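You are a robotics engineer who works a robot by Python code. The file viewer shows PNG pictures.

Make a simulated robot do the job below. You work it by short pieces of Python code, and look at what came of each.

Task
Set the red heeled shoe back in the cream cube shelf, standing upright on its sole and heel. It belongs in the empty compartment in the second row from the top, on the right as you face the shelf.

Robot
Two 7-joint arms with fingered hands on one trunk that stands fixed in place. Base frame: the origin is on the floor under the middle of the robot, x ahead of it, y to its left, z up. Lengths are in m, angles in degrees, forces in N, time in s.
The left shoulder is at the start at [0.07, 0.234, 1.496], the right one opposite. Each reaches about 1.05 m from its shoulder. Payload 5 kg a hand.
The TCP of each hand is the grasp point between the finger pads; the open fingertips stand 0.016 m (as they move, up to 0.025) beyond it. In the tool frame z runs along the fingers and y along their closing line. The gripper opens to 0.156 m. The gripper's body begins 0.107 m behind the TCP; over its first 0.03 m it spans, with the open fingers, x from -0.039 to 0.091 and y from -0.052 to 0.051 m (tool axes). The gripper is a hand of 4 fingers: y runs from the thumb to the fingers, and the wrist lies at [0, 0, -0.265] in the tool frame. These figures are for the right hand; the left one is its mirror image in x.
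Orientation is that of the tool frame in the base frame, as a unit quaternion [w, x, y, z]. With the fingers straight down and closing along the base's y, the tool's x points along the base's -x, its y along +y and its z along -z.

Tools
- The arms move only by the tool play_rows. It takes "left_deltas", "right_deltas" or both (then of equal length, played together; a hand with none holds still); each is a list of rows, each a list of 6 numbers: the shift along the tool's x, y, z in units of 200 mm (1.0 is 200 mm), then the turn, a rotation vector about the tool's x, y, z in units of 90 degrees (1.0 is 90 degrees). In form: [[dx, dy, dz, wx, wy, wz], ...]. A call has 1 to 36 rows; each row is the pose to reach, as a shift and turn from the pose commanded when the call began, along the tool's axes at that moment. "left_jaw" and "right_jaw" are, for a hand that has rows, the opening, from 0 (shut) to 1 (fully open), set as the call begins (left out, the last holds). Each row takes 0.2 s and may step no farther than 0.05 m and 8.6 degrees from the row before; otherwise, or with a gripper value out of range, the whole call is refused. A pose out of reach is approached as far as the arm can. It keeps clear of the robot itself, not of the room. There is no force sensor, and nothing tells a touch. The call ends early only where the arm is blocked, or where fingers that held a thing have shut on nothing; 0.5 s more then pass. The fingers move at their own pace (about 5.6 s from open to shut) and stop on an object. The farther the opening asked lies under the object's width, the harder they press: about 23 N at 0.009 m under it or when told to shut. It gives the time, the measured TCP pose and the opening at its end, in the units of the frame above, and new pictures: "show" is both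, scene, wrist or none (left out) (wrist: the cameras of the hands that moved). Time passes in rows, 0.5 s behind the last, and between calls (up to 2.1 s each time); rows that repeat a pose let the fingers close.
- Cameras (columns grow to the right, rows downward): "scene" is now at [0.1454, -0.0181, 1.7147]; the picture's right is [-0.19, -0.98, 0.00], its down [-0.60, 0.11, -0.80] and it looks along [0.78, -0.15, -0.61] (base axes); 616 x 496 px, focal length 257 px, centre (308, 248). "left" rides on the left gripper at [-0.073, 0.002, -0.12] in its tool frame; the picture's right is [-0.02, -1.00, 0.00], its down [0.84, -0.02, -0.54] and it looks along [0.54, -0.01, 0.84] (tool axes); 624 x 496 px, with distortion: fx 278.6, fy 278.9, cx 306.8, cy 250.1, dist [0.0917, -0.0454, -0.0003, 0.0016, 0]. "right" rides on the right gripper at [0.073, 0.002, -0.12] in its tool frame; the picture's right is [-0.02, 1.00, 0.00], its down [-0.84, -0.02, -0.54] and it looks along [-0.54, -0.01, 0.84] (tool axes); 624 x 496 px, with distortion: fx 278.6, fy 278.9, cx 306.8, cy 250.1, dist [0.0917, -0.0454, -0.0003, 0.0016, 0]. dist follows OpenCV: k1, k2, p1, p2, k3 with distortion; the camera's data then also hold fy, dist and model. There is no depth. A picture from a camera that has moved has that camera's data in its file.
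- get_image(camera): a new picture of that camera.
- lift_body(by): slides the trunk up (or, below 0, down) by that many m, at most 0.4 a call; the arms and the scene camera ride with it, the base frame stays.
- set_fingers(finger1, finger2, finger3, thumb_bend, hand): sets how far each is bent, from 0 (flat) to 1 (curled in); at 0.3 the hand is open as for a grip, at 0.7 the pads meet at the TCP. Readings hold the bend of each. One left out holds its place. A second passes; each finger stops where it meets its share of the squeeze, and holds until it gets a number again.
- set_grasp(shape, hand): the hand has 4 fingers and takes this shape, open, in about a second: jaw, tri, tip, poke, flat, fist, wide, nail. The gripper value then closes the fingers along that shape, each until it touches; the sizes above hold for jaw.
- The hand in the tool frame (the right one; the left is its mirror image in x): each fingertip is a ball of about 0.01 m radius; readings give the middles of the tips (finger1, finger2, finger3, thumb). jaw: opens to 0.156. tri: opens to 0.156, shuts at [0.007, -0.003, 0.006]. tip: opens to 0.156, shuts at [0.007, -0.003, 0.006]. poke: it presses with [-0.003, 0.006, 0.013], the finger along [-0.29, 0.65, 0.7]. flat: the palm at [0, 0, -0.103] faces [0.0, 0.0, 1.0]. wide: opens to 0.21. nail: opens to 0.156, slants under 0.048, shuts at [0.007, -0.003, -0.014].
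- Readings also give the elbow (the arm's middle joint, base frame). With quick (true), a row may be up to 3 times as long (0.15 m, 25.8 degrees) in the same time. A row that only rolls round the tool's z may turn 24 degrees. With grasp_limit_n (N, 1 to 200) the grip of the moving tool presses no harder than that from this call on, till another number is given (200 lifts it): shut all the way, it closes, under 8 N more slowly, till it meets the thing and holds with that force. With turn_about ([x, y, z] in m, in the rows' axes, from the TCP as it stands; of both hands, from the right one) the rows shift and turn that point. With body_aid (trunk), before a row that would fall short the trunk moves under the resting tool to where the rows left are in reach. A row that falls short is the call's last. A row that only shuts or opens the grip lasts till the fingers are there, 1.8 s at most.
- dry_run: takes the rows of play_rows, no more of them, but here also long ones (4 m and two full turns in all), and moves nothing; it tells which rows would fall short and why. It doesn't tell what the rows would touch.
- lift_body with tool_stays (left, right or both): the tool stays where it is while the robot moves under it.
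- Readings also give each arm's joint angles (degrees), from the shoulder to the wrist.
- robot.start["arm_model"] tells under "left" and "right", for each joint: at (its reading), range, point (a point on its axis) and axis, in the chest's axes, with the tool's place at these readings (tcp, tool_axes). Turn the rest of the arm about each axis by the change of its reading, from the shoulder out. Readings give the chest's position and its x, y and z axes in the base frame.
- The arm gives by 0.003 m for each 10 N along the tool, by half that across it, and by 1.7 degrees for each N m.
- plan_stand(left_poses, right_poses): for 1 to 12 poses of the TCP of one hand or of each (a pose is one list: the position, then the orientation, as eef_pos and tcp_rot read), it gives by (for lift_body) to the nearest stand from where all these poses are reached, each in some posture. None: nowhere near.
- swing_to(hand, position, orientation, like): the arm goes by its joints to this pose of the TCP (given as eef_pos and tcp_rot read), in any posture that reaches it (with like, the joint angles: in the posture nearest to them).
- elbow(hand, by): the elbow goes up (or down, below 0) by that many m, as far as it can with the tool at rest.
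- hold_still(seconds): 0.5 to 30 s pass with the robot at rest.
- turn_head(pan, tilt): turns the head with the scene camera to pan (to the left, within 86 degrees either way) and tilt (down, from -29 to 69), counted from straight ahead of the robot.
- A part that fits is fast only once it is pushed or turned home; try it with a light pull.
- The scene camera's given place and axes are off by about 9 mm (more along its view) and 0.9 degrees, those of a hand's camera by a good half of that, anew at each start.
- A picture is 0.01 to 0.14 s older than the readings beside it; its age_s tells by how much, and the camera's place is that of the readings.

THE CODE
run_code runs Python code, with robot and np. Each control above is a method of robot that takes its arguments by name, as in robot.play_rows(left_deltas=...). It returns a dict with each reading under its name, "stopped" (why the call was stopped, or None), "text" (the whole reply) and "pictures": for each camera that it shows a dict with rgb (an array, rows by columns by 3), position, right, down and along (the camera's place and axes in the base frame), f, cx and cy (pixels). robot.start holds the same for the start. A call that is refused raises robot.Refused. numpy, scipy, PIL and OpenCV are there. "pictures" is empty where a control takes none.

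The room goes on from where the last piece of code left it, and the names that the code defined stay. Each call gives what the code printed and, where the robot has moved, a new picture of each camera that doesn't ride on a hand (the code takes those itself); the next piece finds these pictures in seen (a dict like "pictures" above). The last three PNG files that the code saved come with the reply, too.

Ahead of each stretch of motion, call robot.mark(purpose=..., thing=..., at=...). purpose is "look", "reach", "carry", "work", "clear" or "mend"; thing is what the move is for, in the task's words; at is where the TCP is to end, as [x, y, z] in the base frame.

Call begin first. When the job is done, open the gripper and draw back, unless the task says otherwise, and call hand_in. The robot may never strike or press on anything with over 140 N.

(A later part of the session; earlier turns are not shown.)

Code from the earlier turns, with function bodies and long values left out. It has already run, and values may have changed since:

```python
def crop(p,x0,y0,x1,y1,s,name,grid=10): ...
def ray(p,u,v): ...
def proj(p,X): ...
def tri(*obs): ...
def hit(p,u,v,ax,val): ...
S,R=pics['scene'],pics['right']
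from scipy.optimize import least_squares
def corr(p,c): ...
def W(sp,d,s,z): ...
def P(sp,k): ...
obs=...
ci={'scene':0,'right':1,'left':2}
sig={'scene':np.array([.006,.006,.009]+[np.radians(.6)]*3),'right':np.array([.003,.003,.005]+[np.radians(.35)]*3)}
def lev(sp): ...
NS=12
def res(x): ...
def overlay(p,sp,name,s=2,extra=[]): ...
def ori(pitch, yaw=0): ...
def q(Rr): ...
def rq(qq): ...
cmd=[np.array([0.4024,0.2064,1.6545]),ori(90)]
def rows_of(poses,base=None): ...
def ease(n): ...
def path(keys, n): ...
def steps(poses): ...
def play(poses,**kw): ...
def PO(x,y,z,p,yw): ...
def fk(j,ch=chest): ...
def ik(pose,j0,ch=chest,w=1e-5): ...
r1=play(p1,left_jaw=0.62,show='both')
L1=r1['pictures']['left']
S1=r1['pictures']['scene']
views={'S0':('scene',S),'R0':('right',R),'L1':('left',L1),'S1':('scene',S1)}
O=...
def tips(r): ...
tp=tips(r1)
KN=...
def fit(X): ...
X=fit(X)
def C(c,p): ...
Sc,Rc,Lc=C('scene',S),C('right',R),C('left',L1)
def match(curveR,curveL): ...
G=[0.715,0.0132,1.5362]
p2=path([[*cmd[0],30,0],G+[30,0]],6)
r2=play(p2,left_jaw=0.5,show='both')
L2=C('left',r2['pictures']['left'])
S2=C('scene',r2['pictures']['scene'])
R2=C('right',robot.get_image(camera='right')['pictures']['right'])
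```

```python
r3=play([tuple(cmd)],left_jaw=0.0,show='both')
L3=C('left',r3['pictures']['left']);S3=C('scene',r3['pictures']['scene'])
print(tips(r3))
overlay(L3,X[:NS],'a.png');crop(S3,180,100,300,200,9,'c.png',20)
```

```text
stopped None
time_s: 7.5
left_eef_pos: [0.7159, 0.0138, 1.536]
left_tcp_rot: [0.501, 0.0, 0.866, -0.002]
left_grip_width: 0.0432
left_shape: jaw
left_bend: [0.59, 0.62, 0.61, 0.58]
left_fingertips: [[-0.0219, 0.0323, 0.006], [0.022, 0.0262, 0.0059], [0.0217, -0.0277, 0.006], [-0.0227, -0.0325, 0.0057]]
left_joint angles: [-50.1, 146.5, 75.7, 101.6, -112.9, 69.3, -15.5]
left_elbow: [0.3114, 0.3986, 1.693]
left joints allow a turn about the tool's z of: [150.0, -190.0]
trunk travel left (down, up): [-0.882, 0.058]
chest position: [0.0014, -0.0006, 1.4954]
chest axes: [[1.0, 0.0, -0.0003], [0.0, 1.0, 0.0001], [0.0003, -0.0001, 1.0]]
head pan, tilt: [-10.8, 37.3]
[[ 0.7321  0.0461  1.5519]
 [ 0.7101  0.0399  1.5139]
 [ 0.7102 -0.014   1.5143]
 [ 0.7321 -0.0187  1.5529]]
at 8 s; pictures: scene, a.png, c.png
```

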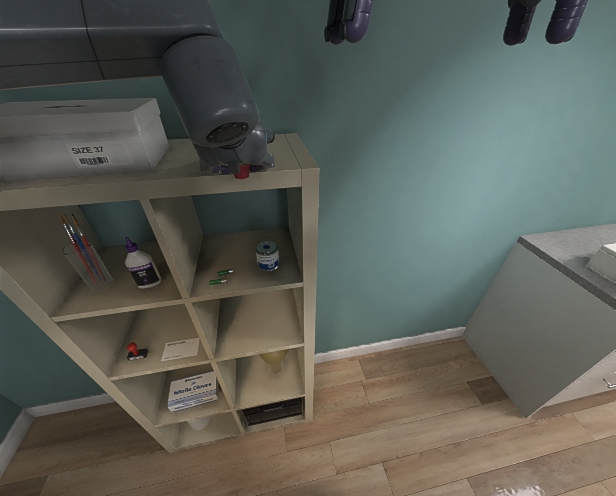

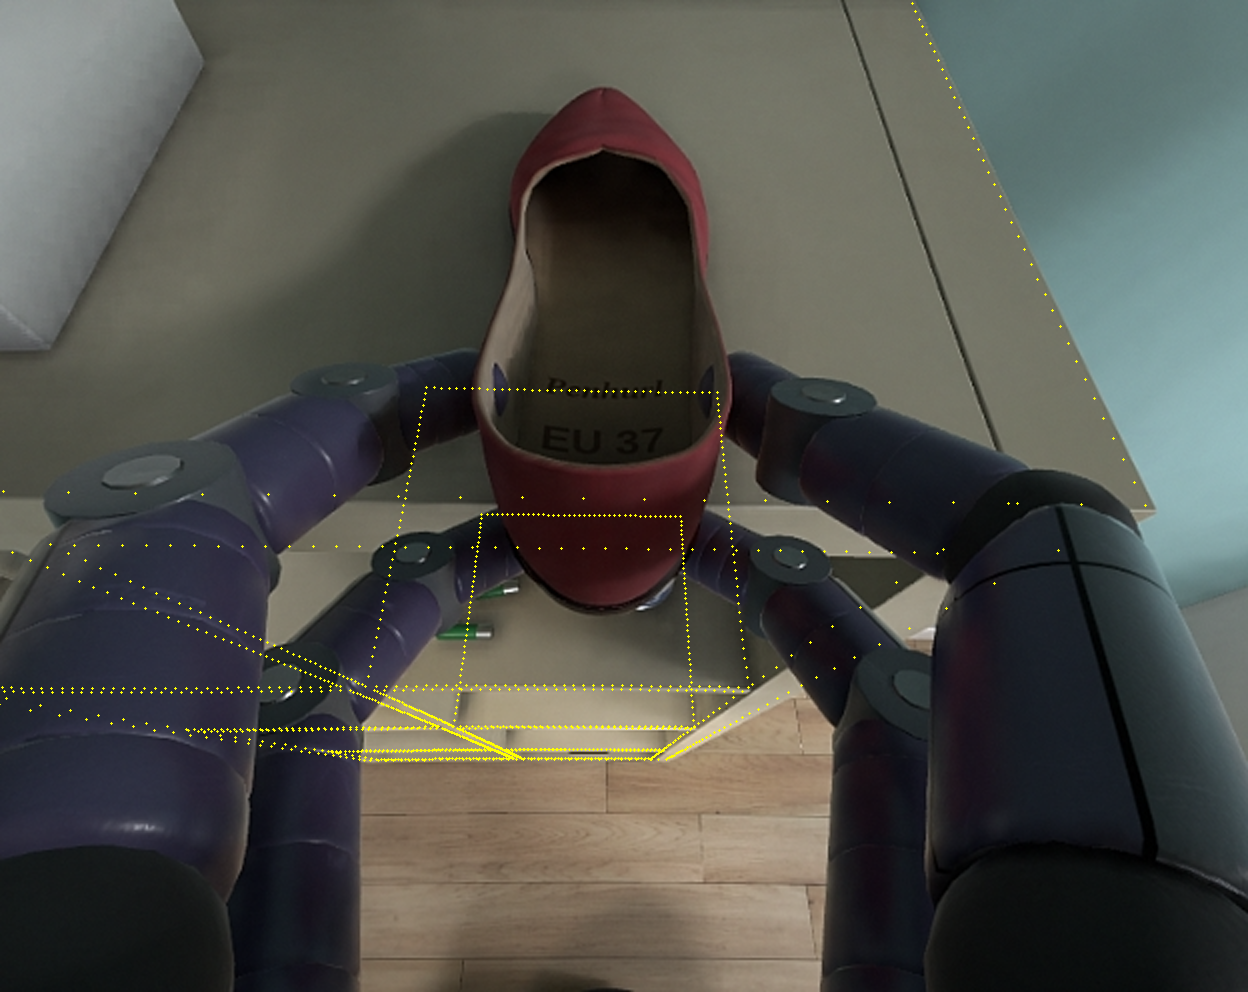

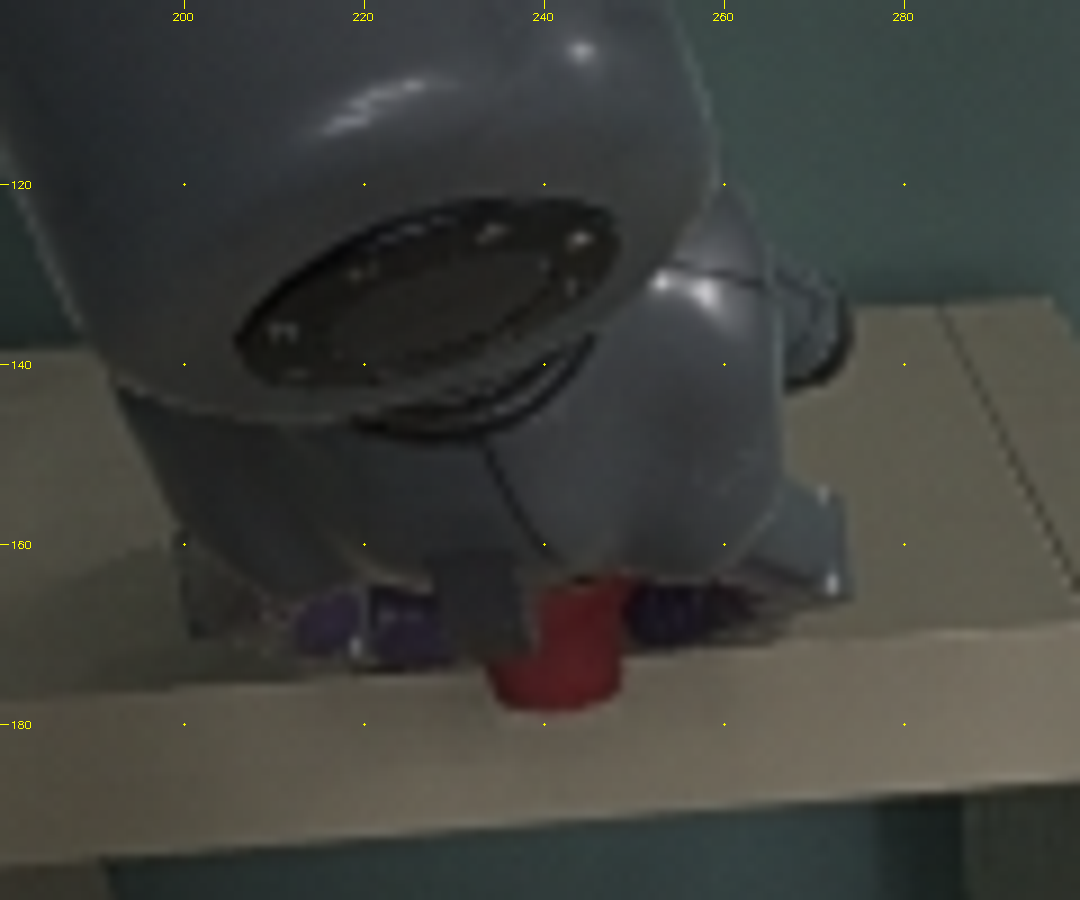

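```python
p4=path([[*cmd[0],30,0],[0.712,0.0132,1.568,30,0]],4)
d=robot.dry_run(left_deltas=rows_of(p4));print(d['text'])
if 'left hand would fall short' not in d or 'row' not in str(d['left hand would fall short']) or 'no row' in str(d['left hand would fall short']):
    robot.mark(purpose='carry',thing='red heeled shoe',at=[0.712,0.0132,1.568])
    r4=play(p4,show='both')
    L4=C('left',r4['pictures']['left']);S4=C('scene',r4['pictures']['scene']);R4=C('right',robot.get_image(camera='right')['pictures']['right'])
    overlay(L4,X[:NS],'a.png');crop(R4,360,280,500,430,6,'b.png',20);crop(S4,180,100,300,200,9,'c.png',20)
```

```text
every row is in reach
left fingertips at the last pose, as now bent (base frame): [[0.728, 0.045, 1.585], [0.706, 0.039, 1.547], [0.706, -0.014, 1.547], [0.728, -0.019, 1.585]]
stopped None
time_s: 8.8
left_eef_pos: [0.7112, 0.0131, 1.5684]
left_tcp_rot: [0.499, 0.0, 0.867, 0.002]
left_grip_width: 0.0432
left_shape: jaw
left_bend: [0.59, 0.62, 0.62, 0.58]
left_fingertips: [[-0.0219, 0.0323, 0.006], [0.022, 0.0262, 0.0059], [0.0218, -0.0278, 0.0042], [-0.0227, -0.0325, 0.0057]]
left_joint angles: [-48.6, 146.8, 77.6, 99.4, -109.9, 71.1, -19.0]
left_elbow: [0.3087, 0.3961, 1.6966]
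left joints allow a turn about the tool's z of: [150.0, -190.0]
trunk travel left (down, up): [-0.882, 0.058]
chest position: [-0.0003, 0.0004, 1.4949]
chest axes: [[1.0, 0.0, -0.0006], [0.0, 1.0, -0.0001], [0.0006, 0.0001, 1.0]]
head pan, tilt: [-10.8, 37.3]
at 9 s; pictures: scene, a.png, b.png, c.png
```

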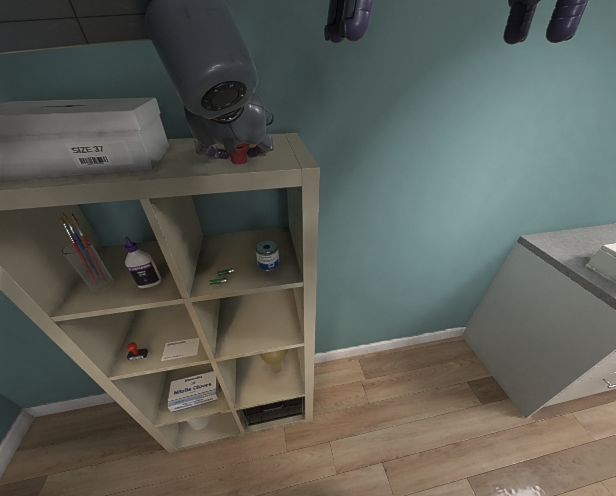

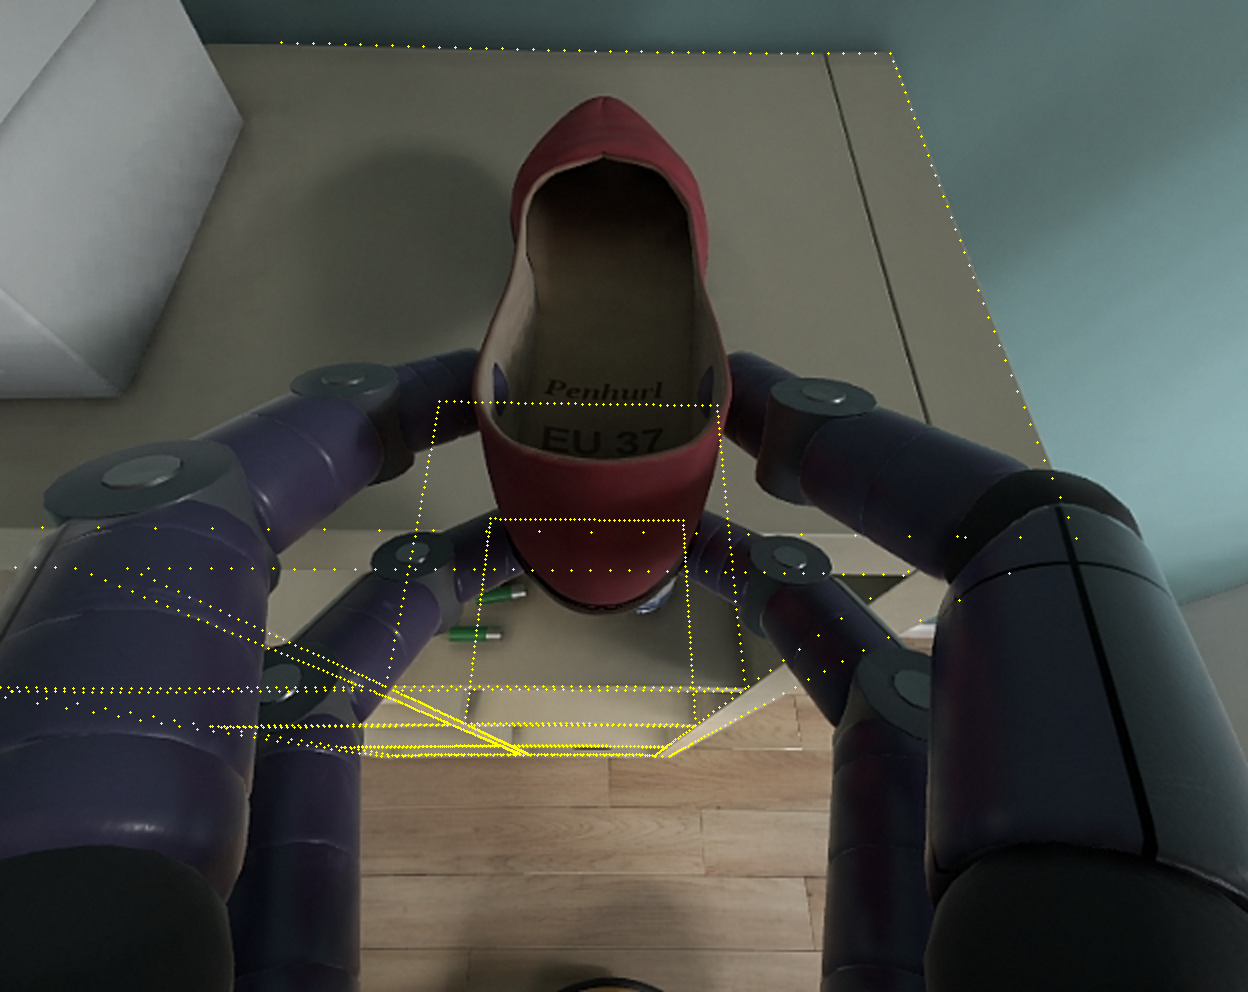

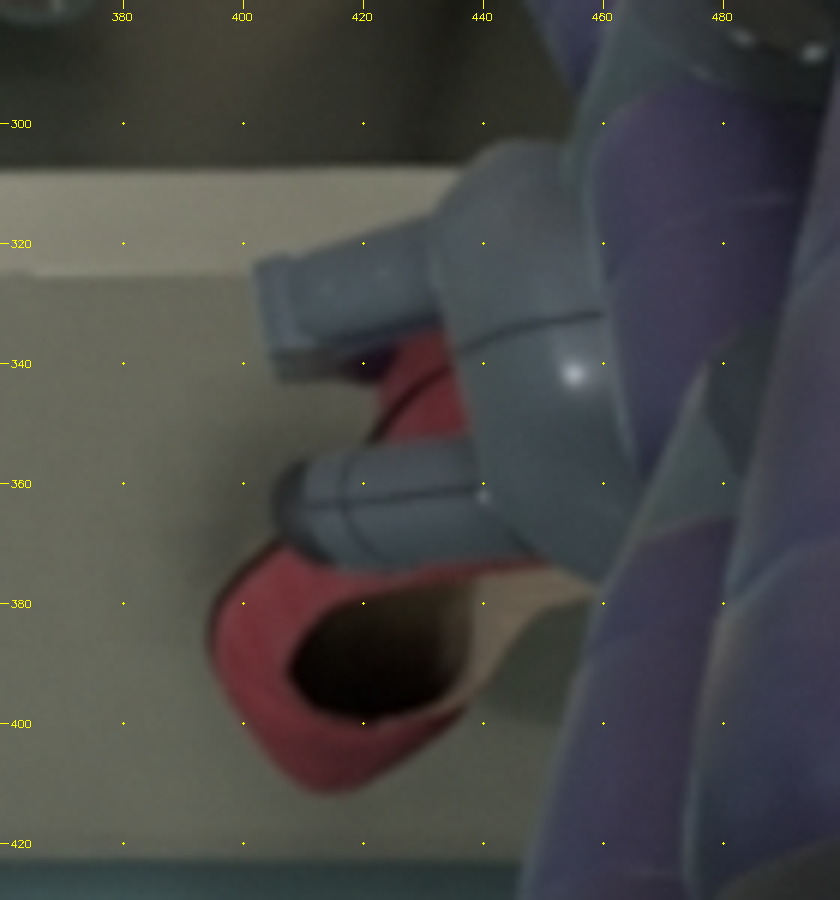

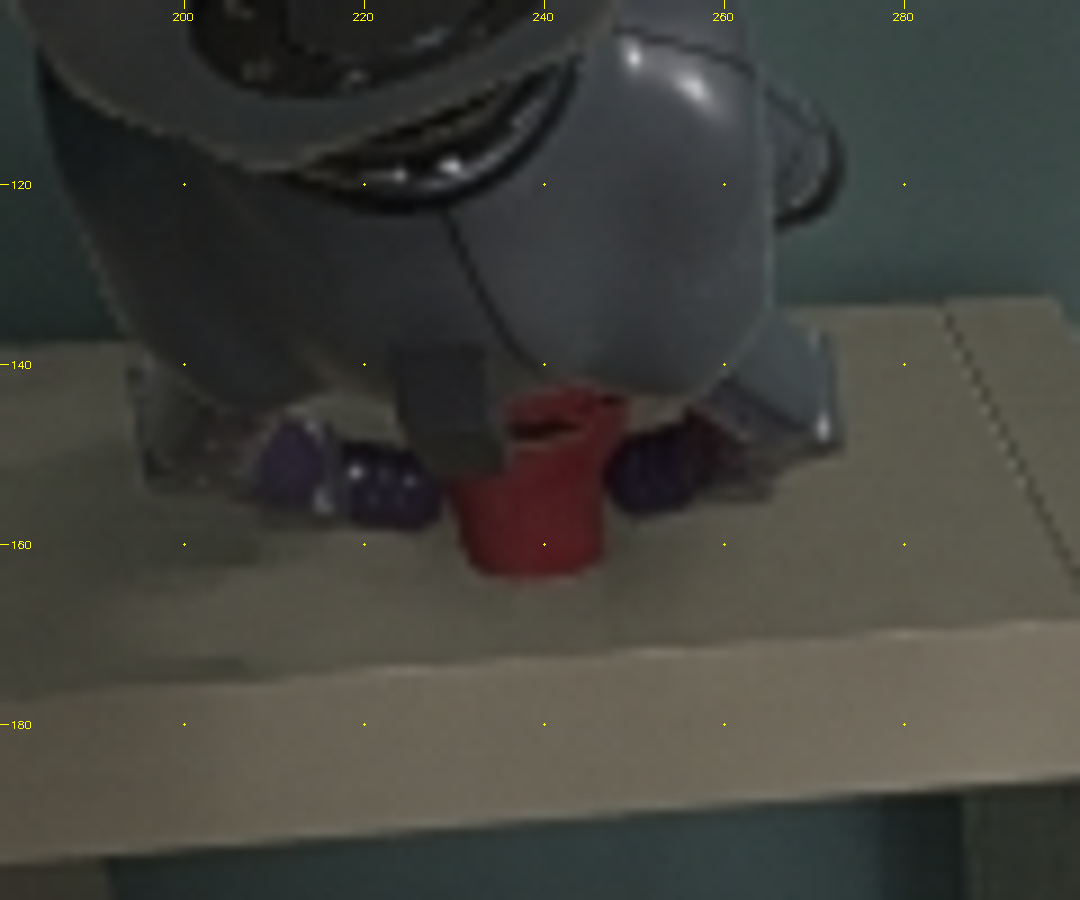

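```python
OUT=[0.497,0.03,1.572,30,-25]
p5=path([[*cmd[0],30,0],[0.60,0.02,1.573,30,-9],OUT],10)
print(steps(p5))
for drop in [0.6,0.65,0.68]:
  for y,yw in [(0.055,-3),(0.065,-7)]:
    pin=path([OUT,[0.65,0.055,0.885+drop,29,-13],[0.805,y,0.865+drop,28,yw]],14)+[PO(0.805,y,0.835+drop,28,yw)]
    d=robot.dry_run(left_deltas=rows_of(p5+pin));print(drop,y,yw,d['text'].split('\n')[0])
```

```text
(np.float64(0.029679246783415065), np.float64(3.763228051302094))
0.6 0.055 -3 every row is in reach
0.6 0.065 -7 every row is in reach
0.65 0.055 -3 every row is in reach
0.65 0.065 -7 every row is in reach
0.68 0.055 -3 every row is in reach
0.68 0.065 -7 every row is in reach
at 9 s; pictures: scene
```

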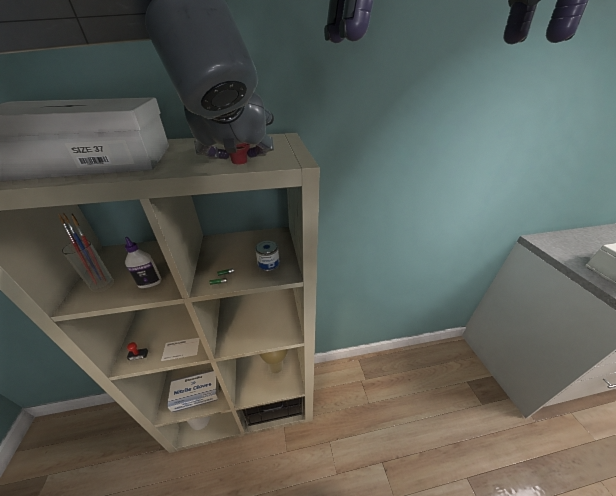

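```python
robot.mark(purpose='carry',thing='red heeled shoe',at=OUT[:3])
r5=play(p5,show='both')
L5=C('left',r5['pictures']['left']);S5=C('scene',r5['pictures']['scene']);R5=C('right',robot.get_image(camera='right')['pictures']['right'])
overlay(L5,X[:NS],'a.png');overlay(R5,X[:NS],'b.png')
def toe_px(p):
    a=p['rgb'].astype(float);m=(a[...,0]-a[...,1])/(a[...,0]+a[...,1]+1)
    col=m[20:120,298:306].mean(1);i=np.argmax(col>0.15);return 20+i-(col[i]-0.15)/(col[i]-col[i-1])
print([toe_px(p) for p in (L2,L3,L4,L5)])
print(r5['right_eef_pos'],r5['right_elbow'])
```

```text
stopped None
time_s: 12.0
left_eef_pos: [0.4991, 0.0299, 1.5715]
left_tcp_rot: [0.488, 0.189, 0.845, -0.107]
left_grip_width: 0.0432
left_shape: jaw
left_bend: [0.59, 0.62, 0.62, 0.58]
left_fingertips: [[-0.0219, 0.0323, 0.006], [0.022, 0.0262, 0.0059], [0.0218, -0.0278, 0.0042], [-0.0227, -0.0325, 0.0057]]
left_joint angles: [-42.4, 116.4, 86.8, 132.9, -93.6, 64.2, -35.6]
left_elbow: [0.1952, 0.5342, 1.6326]
left joints allow a turn about the tool's z of: [130.0, -200.0]
trunk travel left (down, up): [-0.882, 0.058]
chest position: [-0.0008, 0.0005, 1.4951]
chest axes: [[1.0, 0.0, -0.0002], [0.0, 1.0, -0.0002], [0.0002, 0.0002, 1.0]]
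head pan, tilt: [-10.8, 37.3]
[np.float64(42.64626997108117), np.float64(43.4869093142177), np.float64(48.070518110934664), np.float64(48.18271741440242)]
[0.4118, -0.1885, 1.7314] [0.1168, -0.4217, 1.7908]
at 12 s; pictures: scene, a.png, b.png
```

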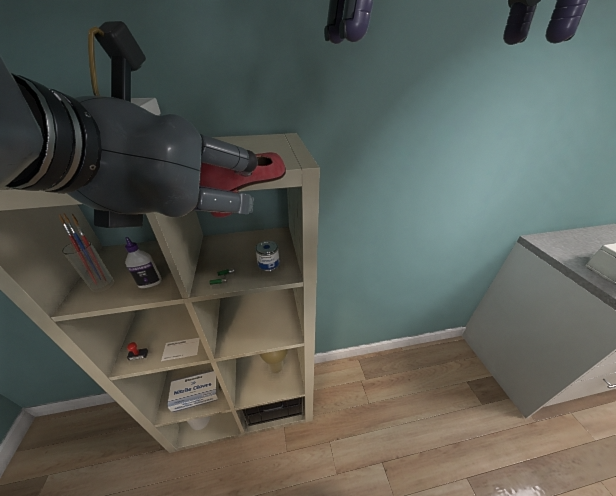

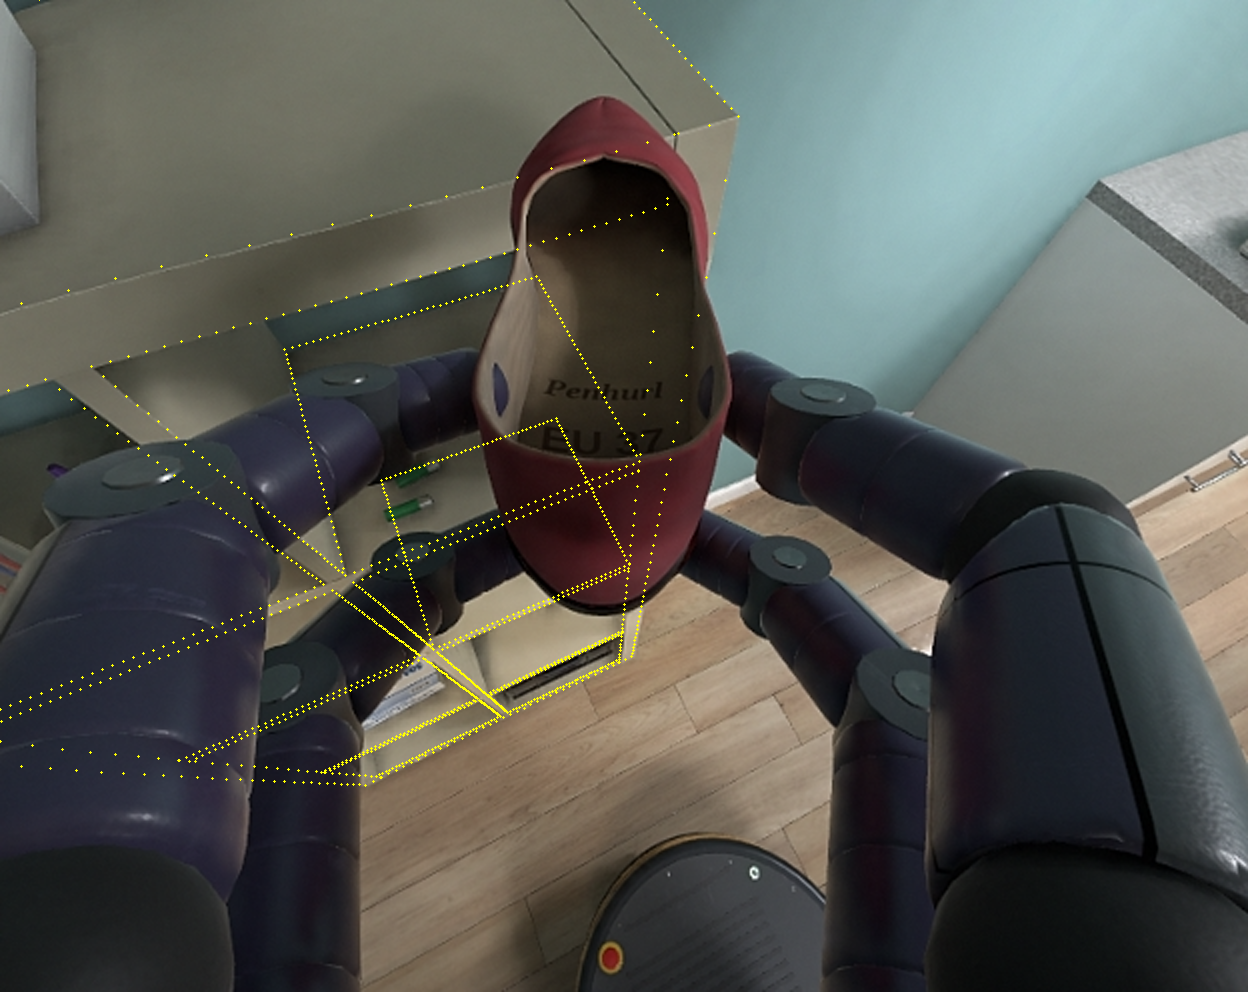

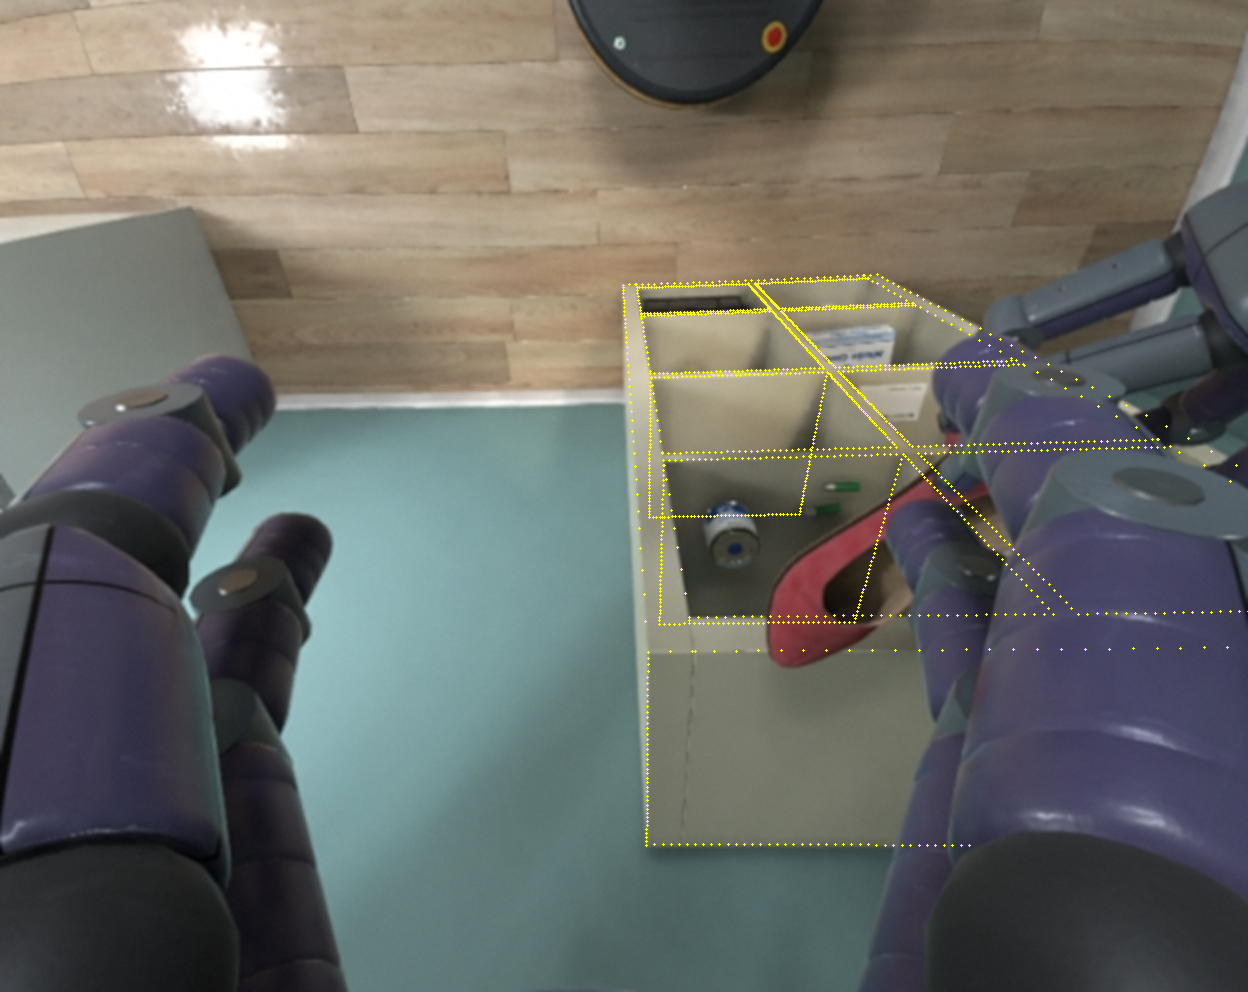

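```python
toe,e=tri((L5,302,48.2),(R5,391,331.5),(S5,286,169));print(toe,e)
if toe[0]<0.712:
    robot.mark(purpose='carry',thing='red heeled shoe',at=[OUT[0],OUT[1],OUT[2]-0.65])
    ra=robot.lift_body(by=-0.4);print(ra['stopped'],ra['left_eef_pos'],ra['left_grip_width'])
    mid={c:robot.get_image(camera=c)['pictures'][c] for c in ['scene']}
    if ra['stopped'] is None:
        r6=robot.lift_body(by=-0.25);print(r6['stopped'],r6['text'])
        raw6={c:robot.get_image(camera=c)['pictures'][c] for c in ['scene','left','right']}
        L6,S6,R6=C('left',raw6['left']),C('scene',raw6['scene']),C('right',raw6['right'])
        overlay(L6,X[:NS],'a.png');overlay(R6,X[:NS],'b.png');overlay(S6,X[:NS],'c.png');print(toe_px(L6))
```

```text
[ 0.7045 -0.0677  1.5267] [0.0119, 0.0147, 0.0235]
None [0.4974, 0.0301, 1.1711] 0.0438
None time_s: 21.0
left_eef_pos: [0.497, 0.0313, 0.9227]
left_tcp_rot: [0.489, 0.189, 0.845, -0.106]
left_grip_width: 0.0438
left_shape: jaw
left_bend: [0.59, 0.62, 0.62, 0.58]
left_fingertips: [[-0.0219, 0.0323, 0.006], [0.022, 0.0262, 0.0059], [0.0218, -0.0278, 0.0042], [-0.0227, -0.0325, 0.0057]]
left_joint angles: [-42.8, 116.4, 87.3, 132.9, -93.7, 64.4, -35.6]
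left_elbow: [0.197, 0.5347, 0.981]
right_eef_pos: [0.4112, -0.1896, 1.0811]
right_tcp_rot: [-0.001, 0.0, 1.0, 0.0]
right_grip_width: 0.1562
right_shape: jaw
right_bend: [0.3, 0.3, 0.3, 0.3]
right_fingertips: [[0.0217, 0.0869, 0.0056], [-0.0221, 0.0877, 0.0057], [-0.0221, -0.087, 0.0061], [0.0224, -0.0869, 0.0061]]
right_joint angles: [-4.0, 144.5, 40.8, 83.0, -32.2, 114.9, 120.3]
right_elbow: [0.1159, -0.4209, 1.1422]
trunk travel left (down, up): [-0.232, 0.708]
chest position: [0.001, 0.0015, 0.8463]
chest axes: [[1.0, 0.0, -0.0002], [0.0, 1.0, 0.0001], [0.0002, -0.0001, 1.0]]
head pan, tilt: [-10.8, 37.3]
47.020003603482714
at 21 s; pictures: scene, a.png, b.png, c.png
```

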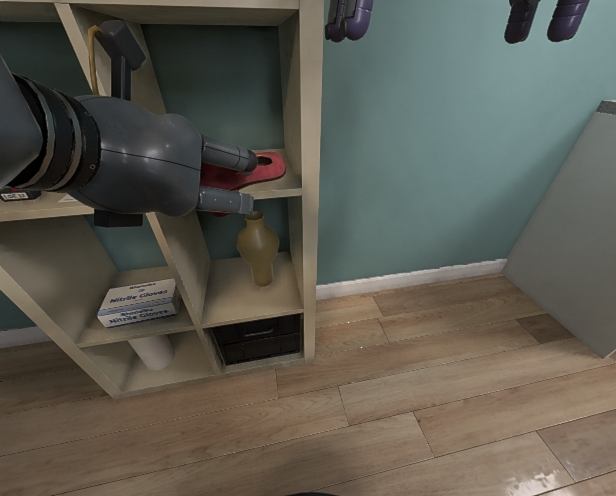

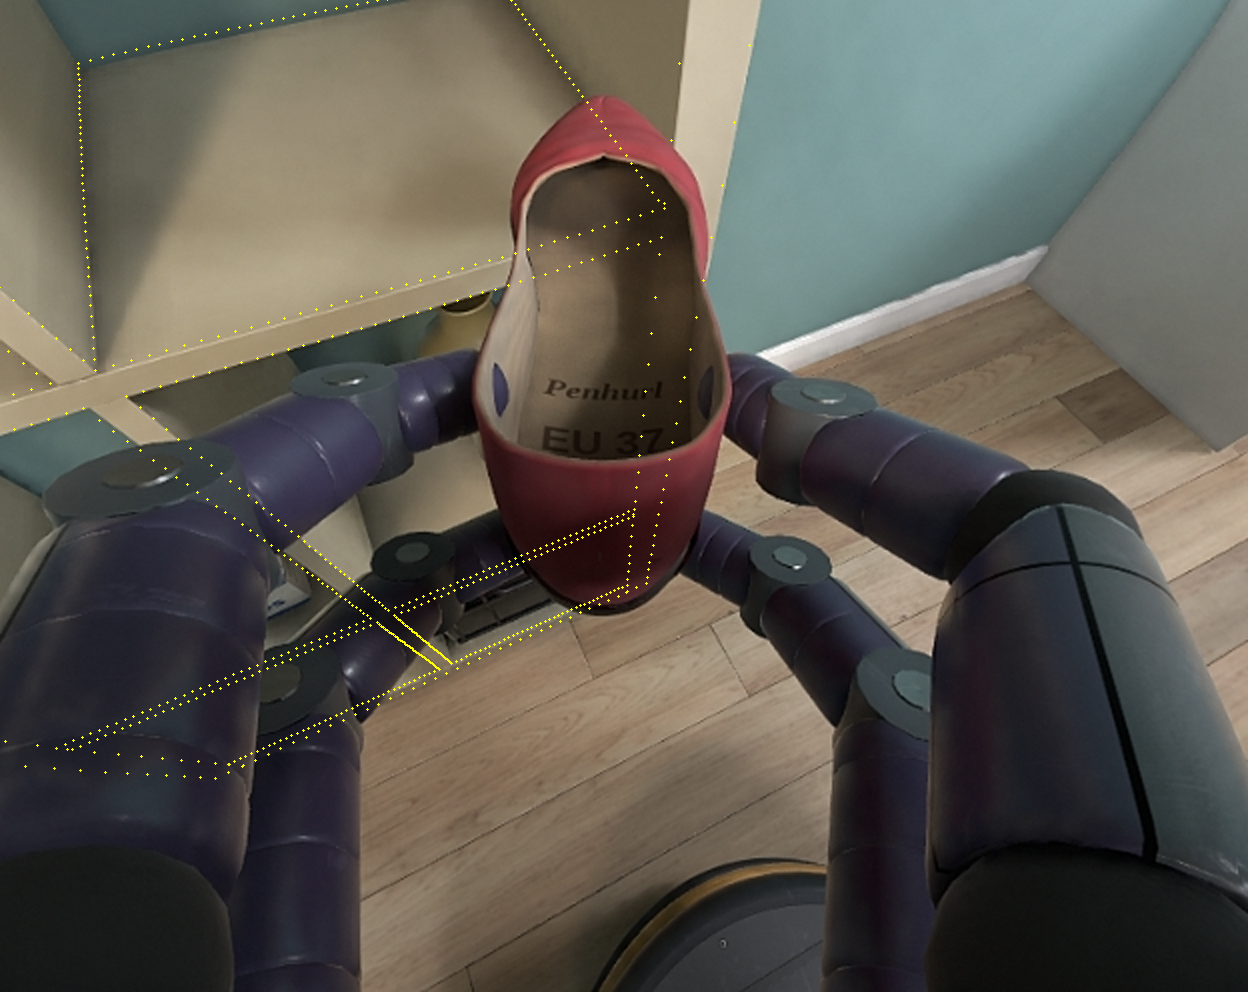

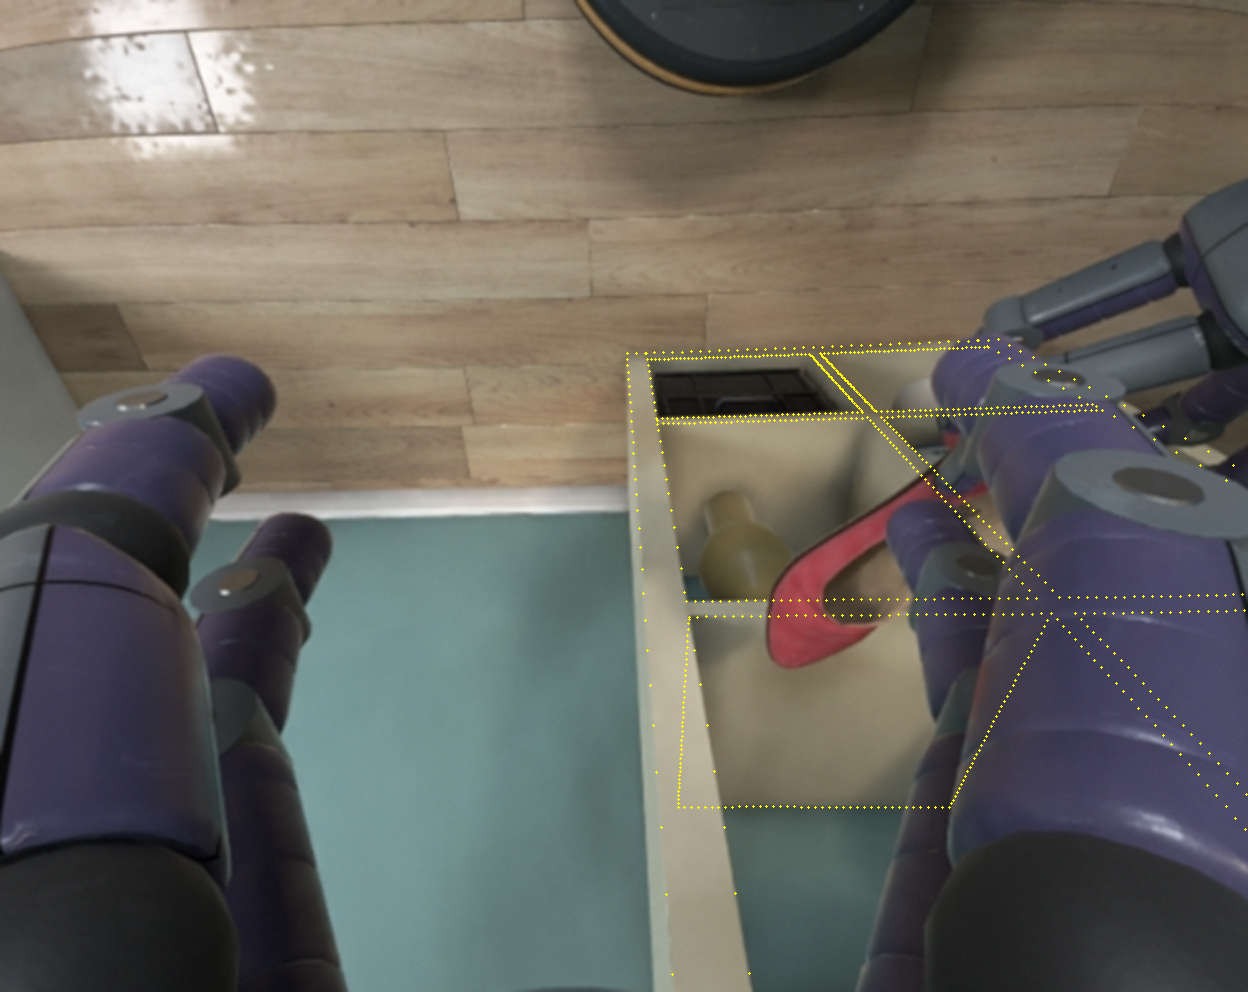

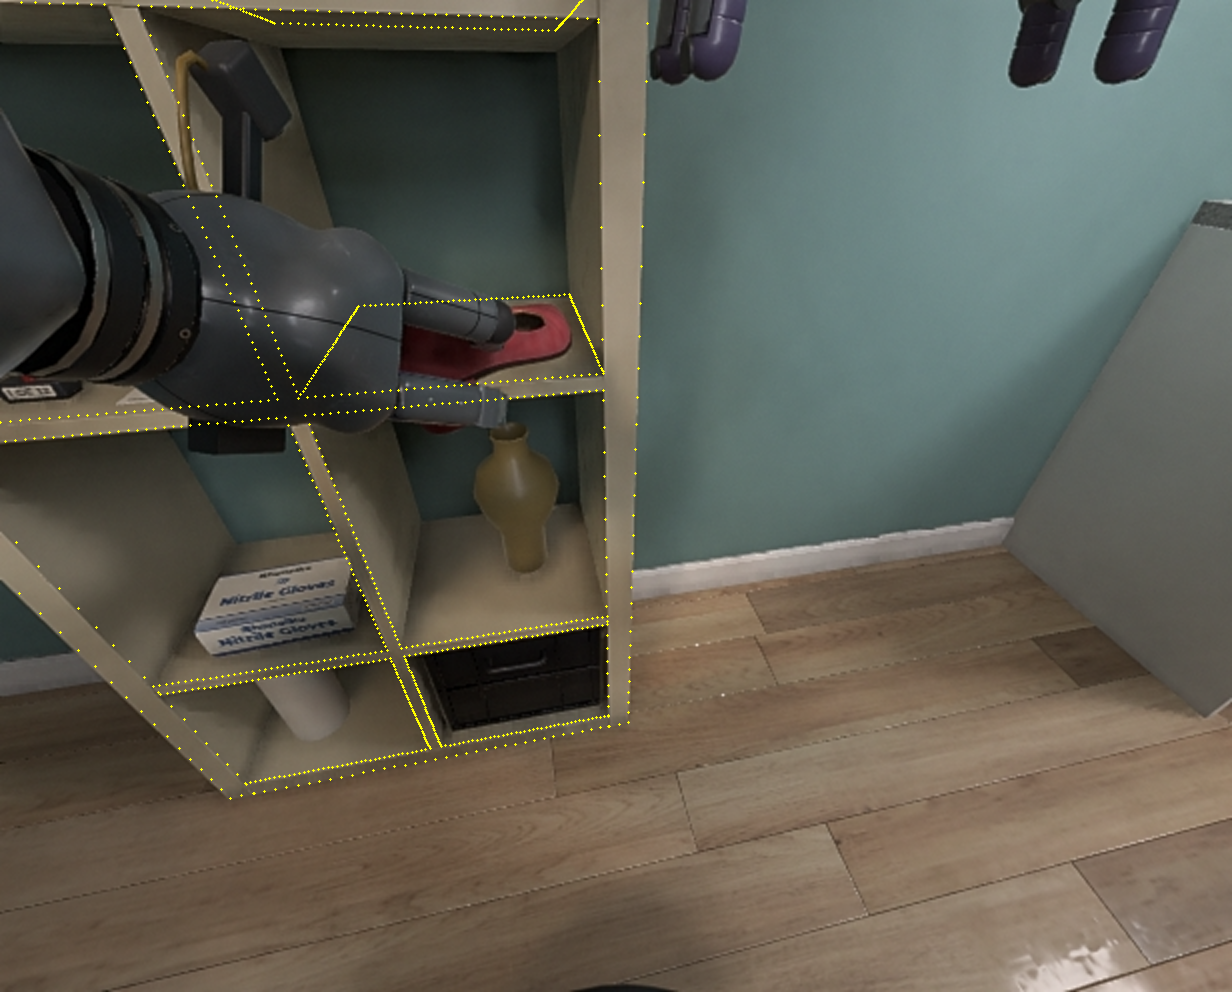

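```python
views.update({'L2':('left',r2['pictures']['left']),'L4':('left',r4['pictures']['left']),'L5':('left',r5['pictures']['left']),'S5':('scene',r5['pictures']['scene']),'L6':('left',raw6['left']),'S6':('scene',raw6['scene']),'R6':('right',raw6['right']),'Sm':('scene',mid['scene'])})
crop(L6,0,10,270,225,5,'a.png')
crop(S6,230,130,330,215,11,'b.png')
crop(R6,310,285,450,420,7,'c.png')
```

```text
at 21 s; pictures: a.png, b.png, c.png
```

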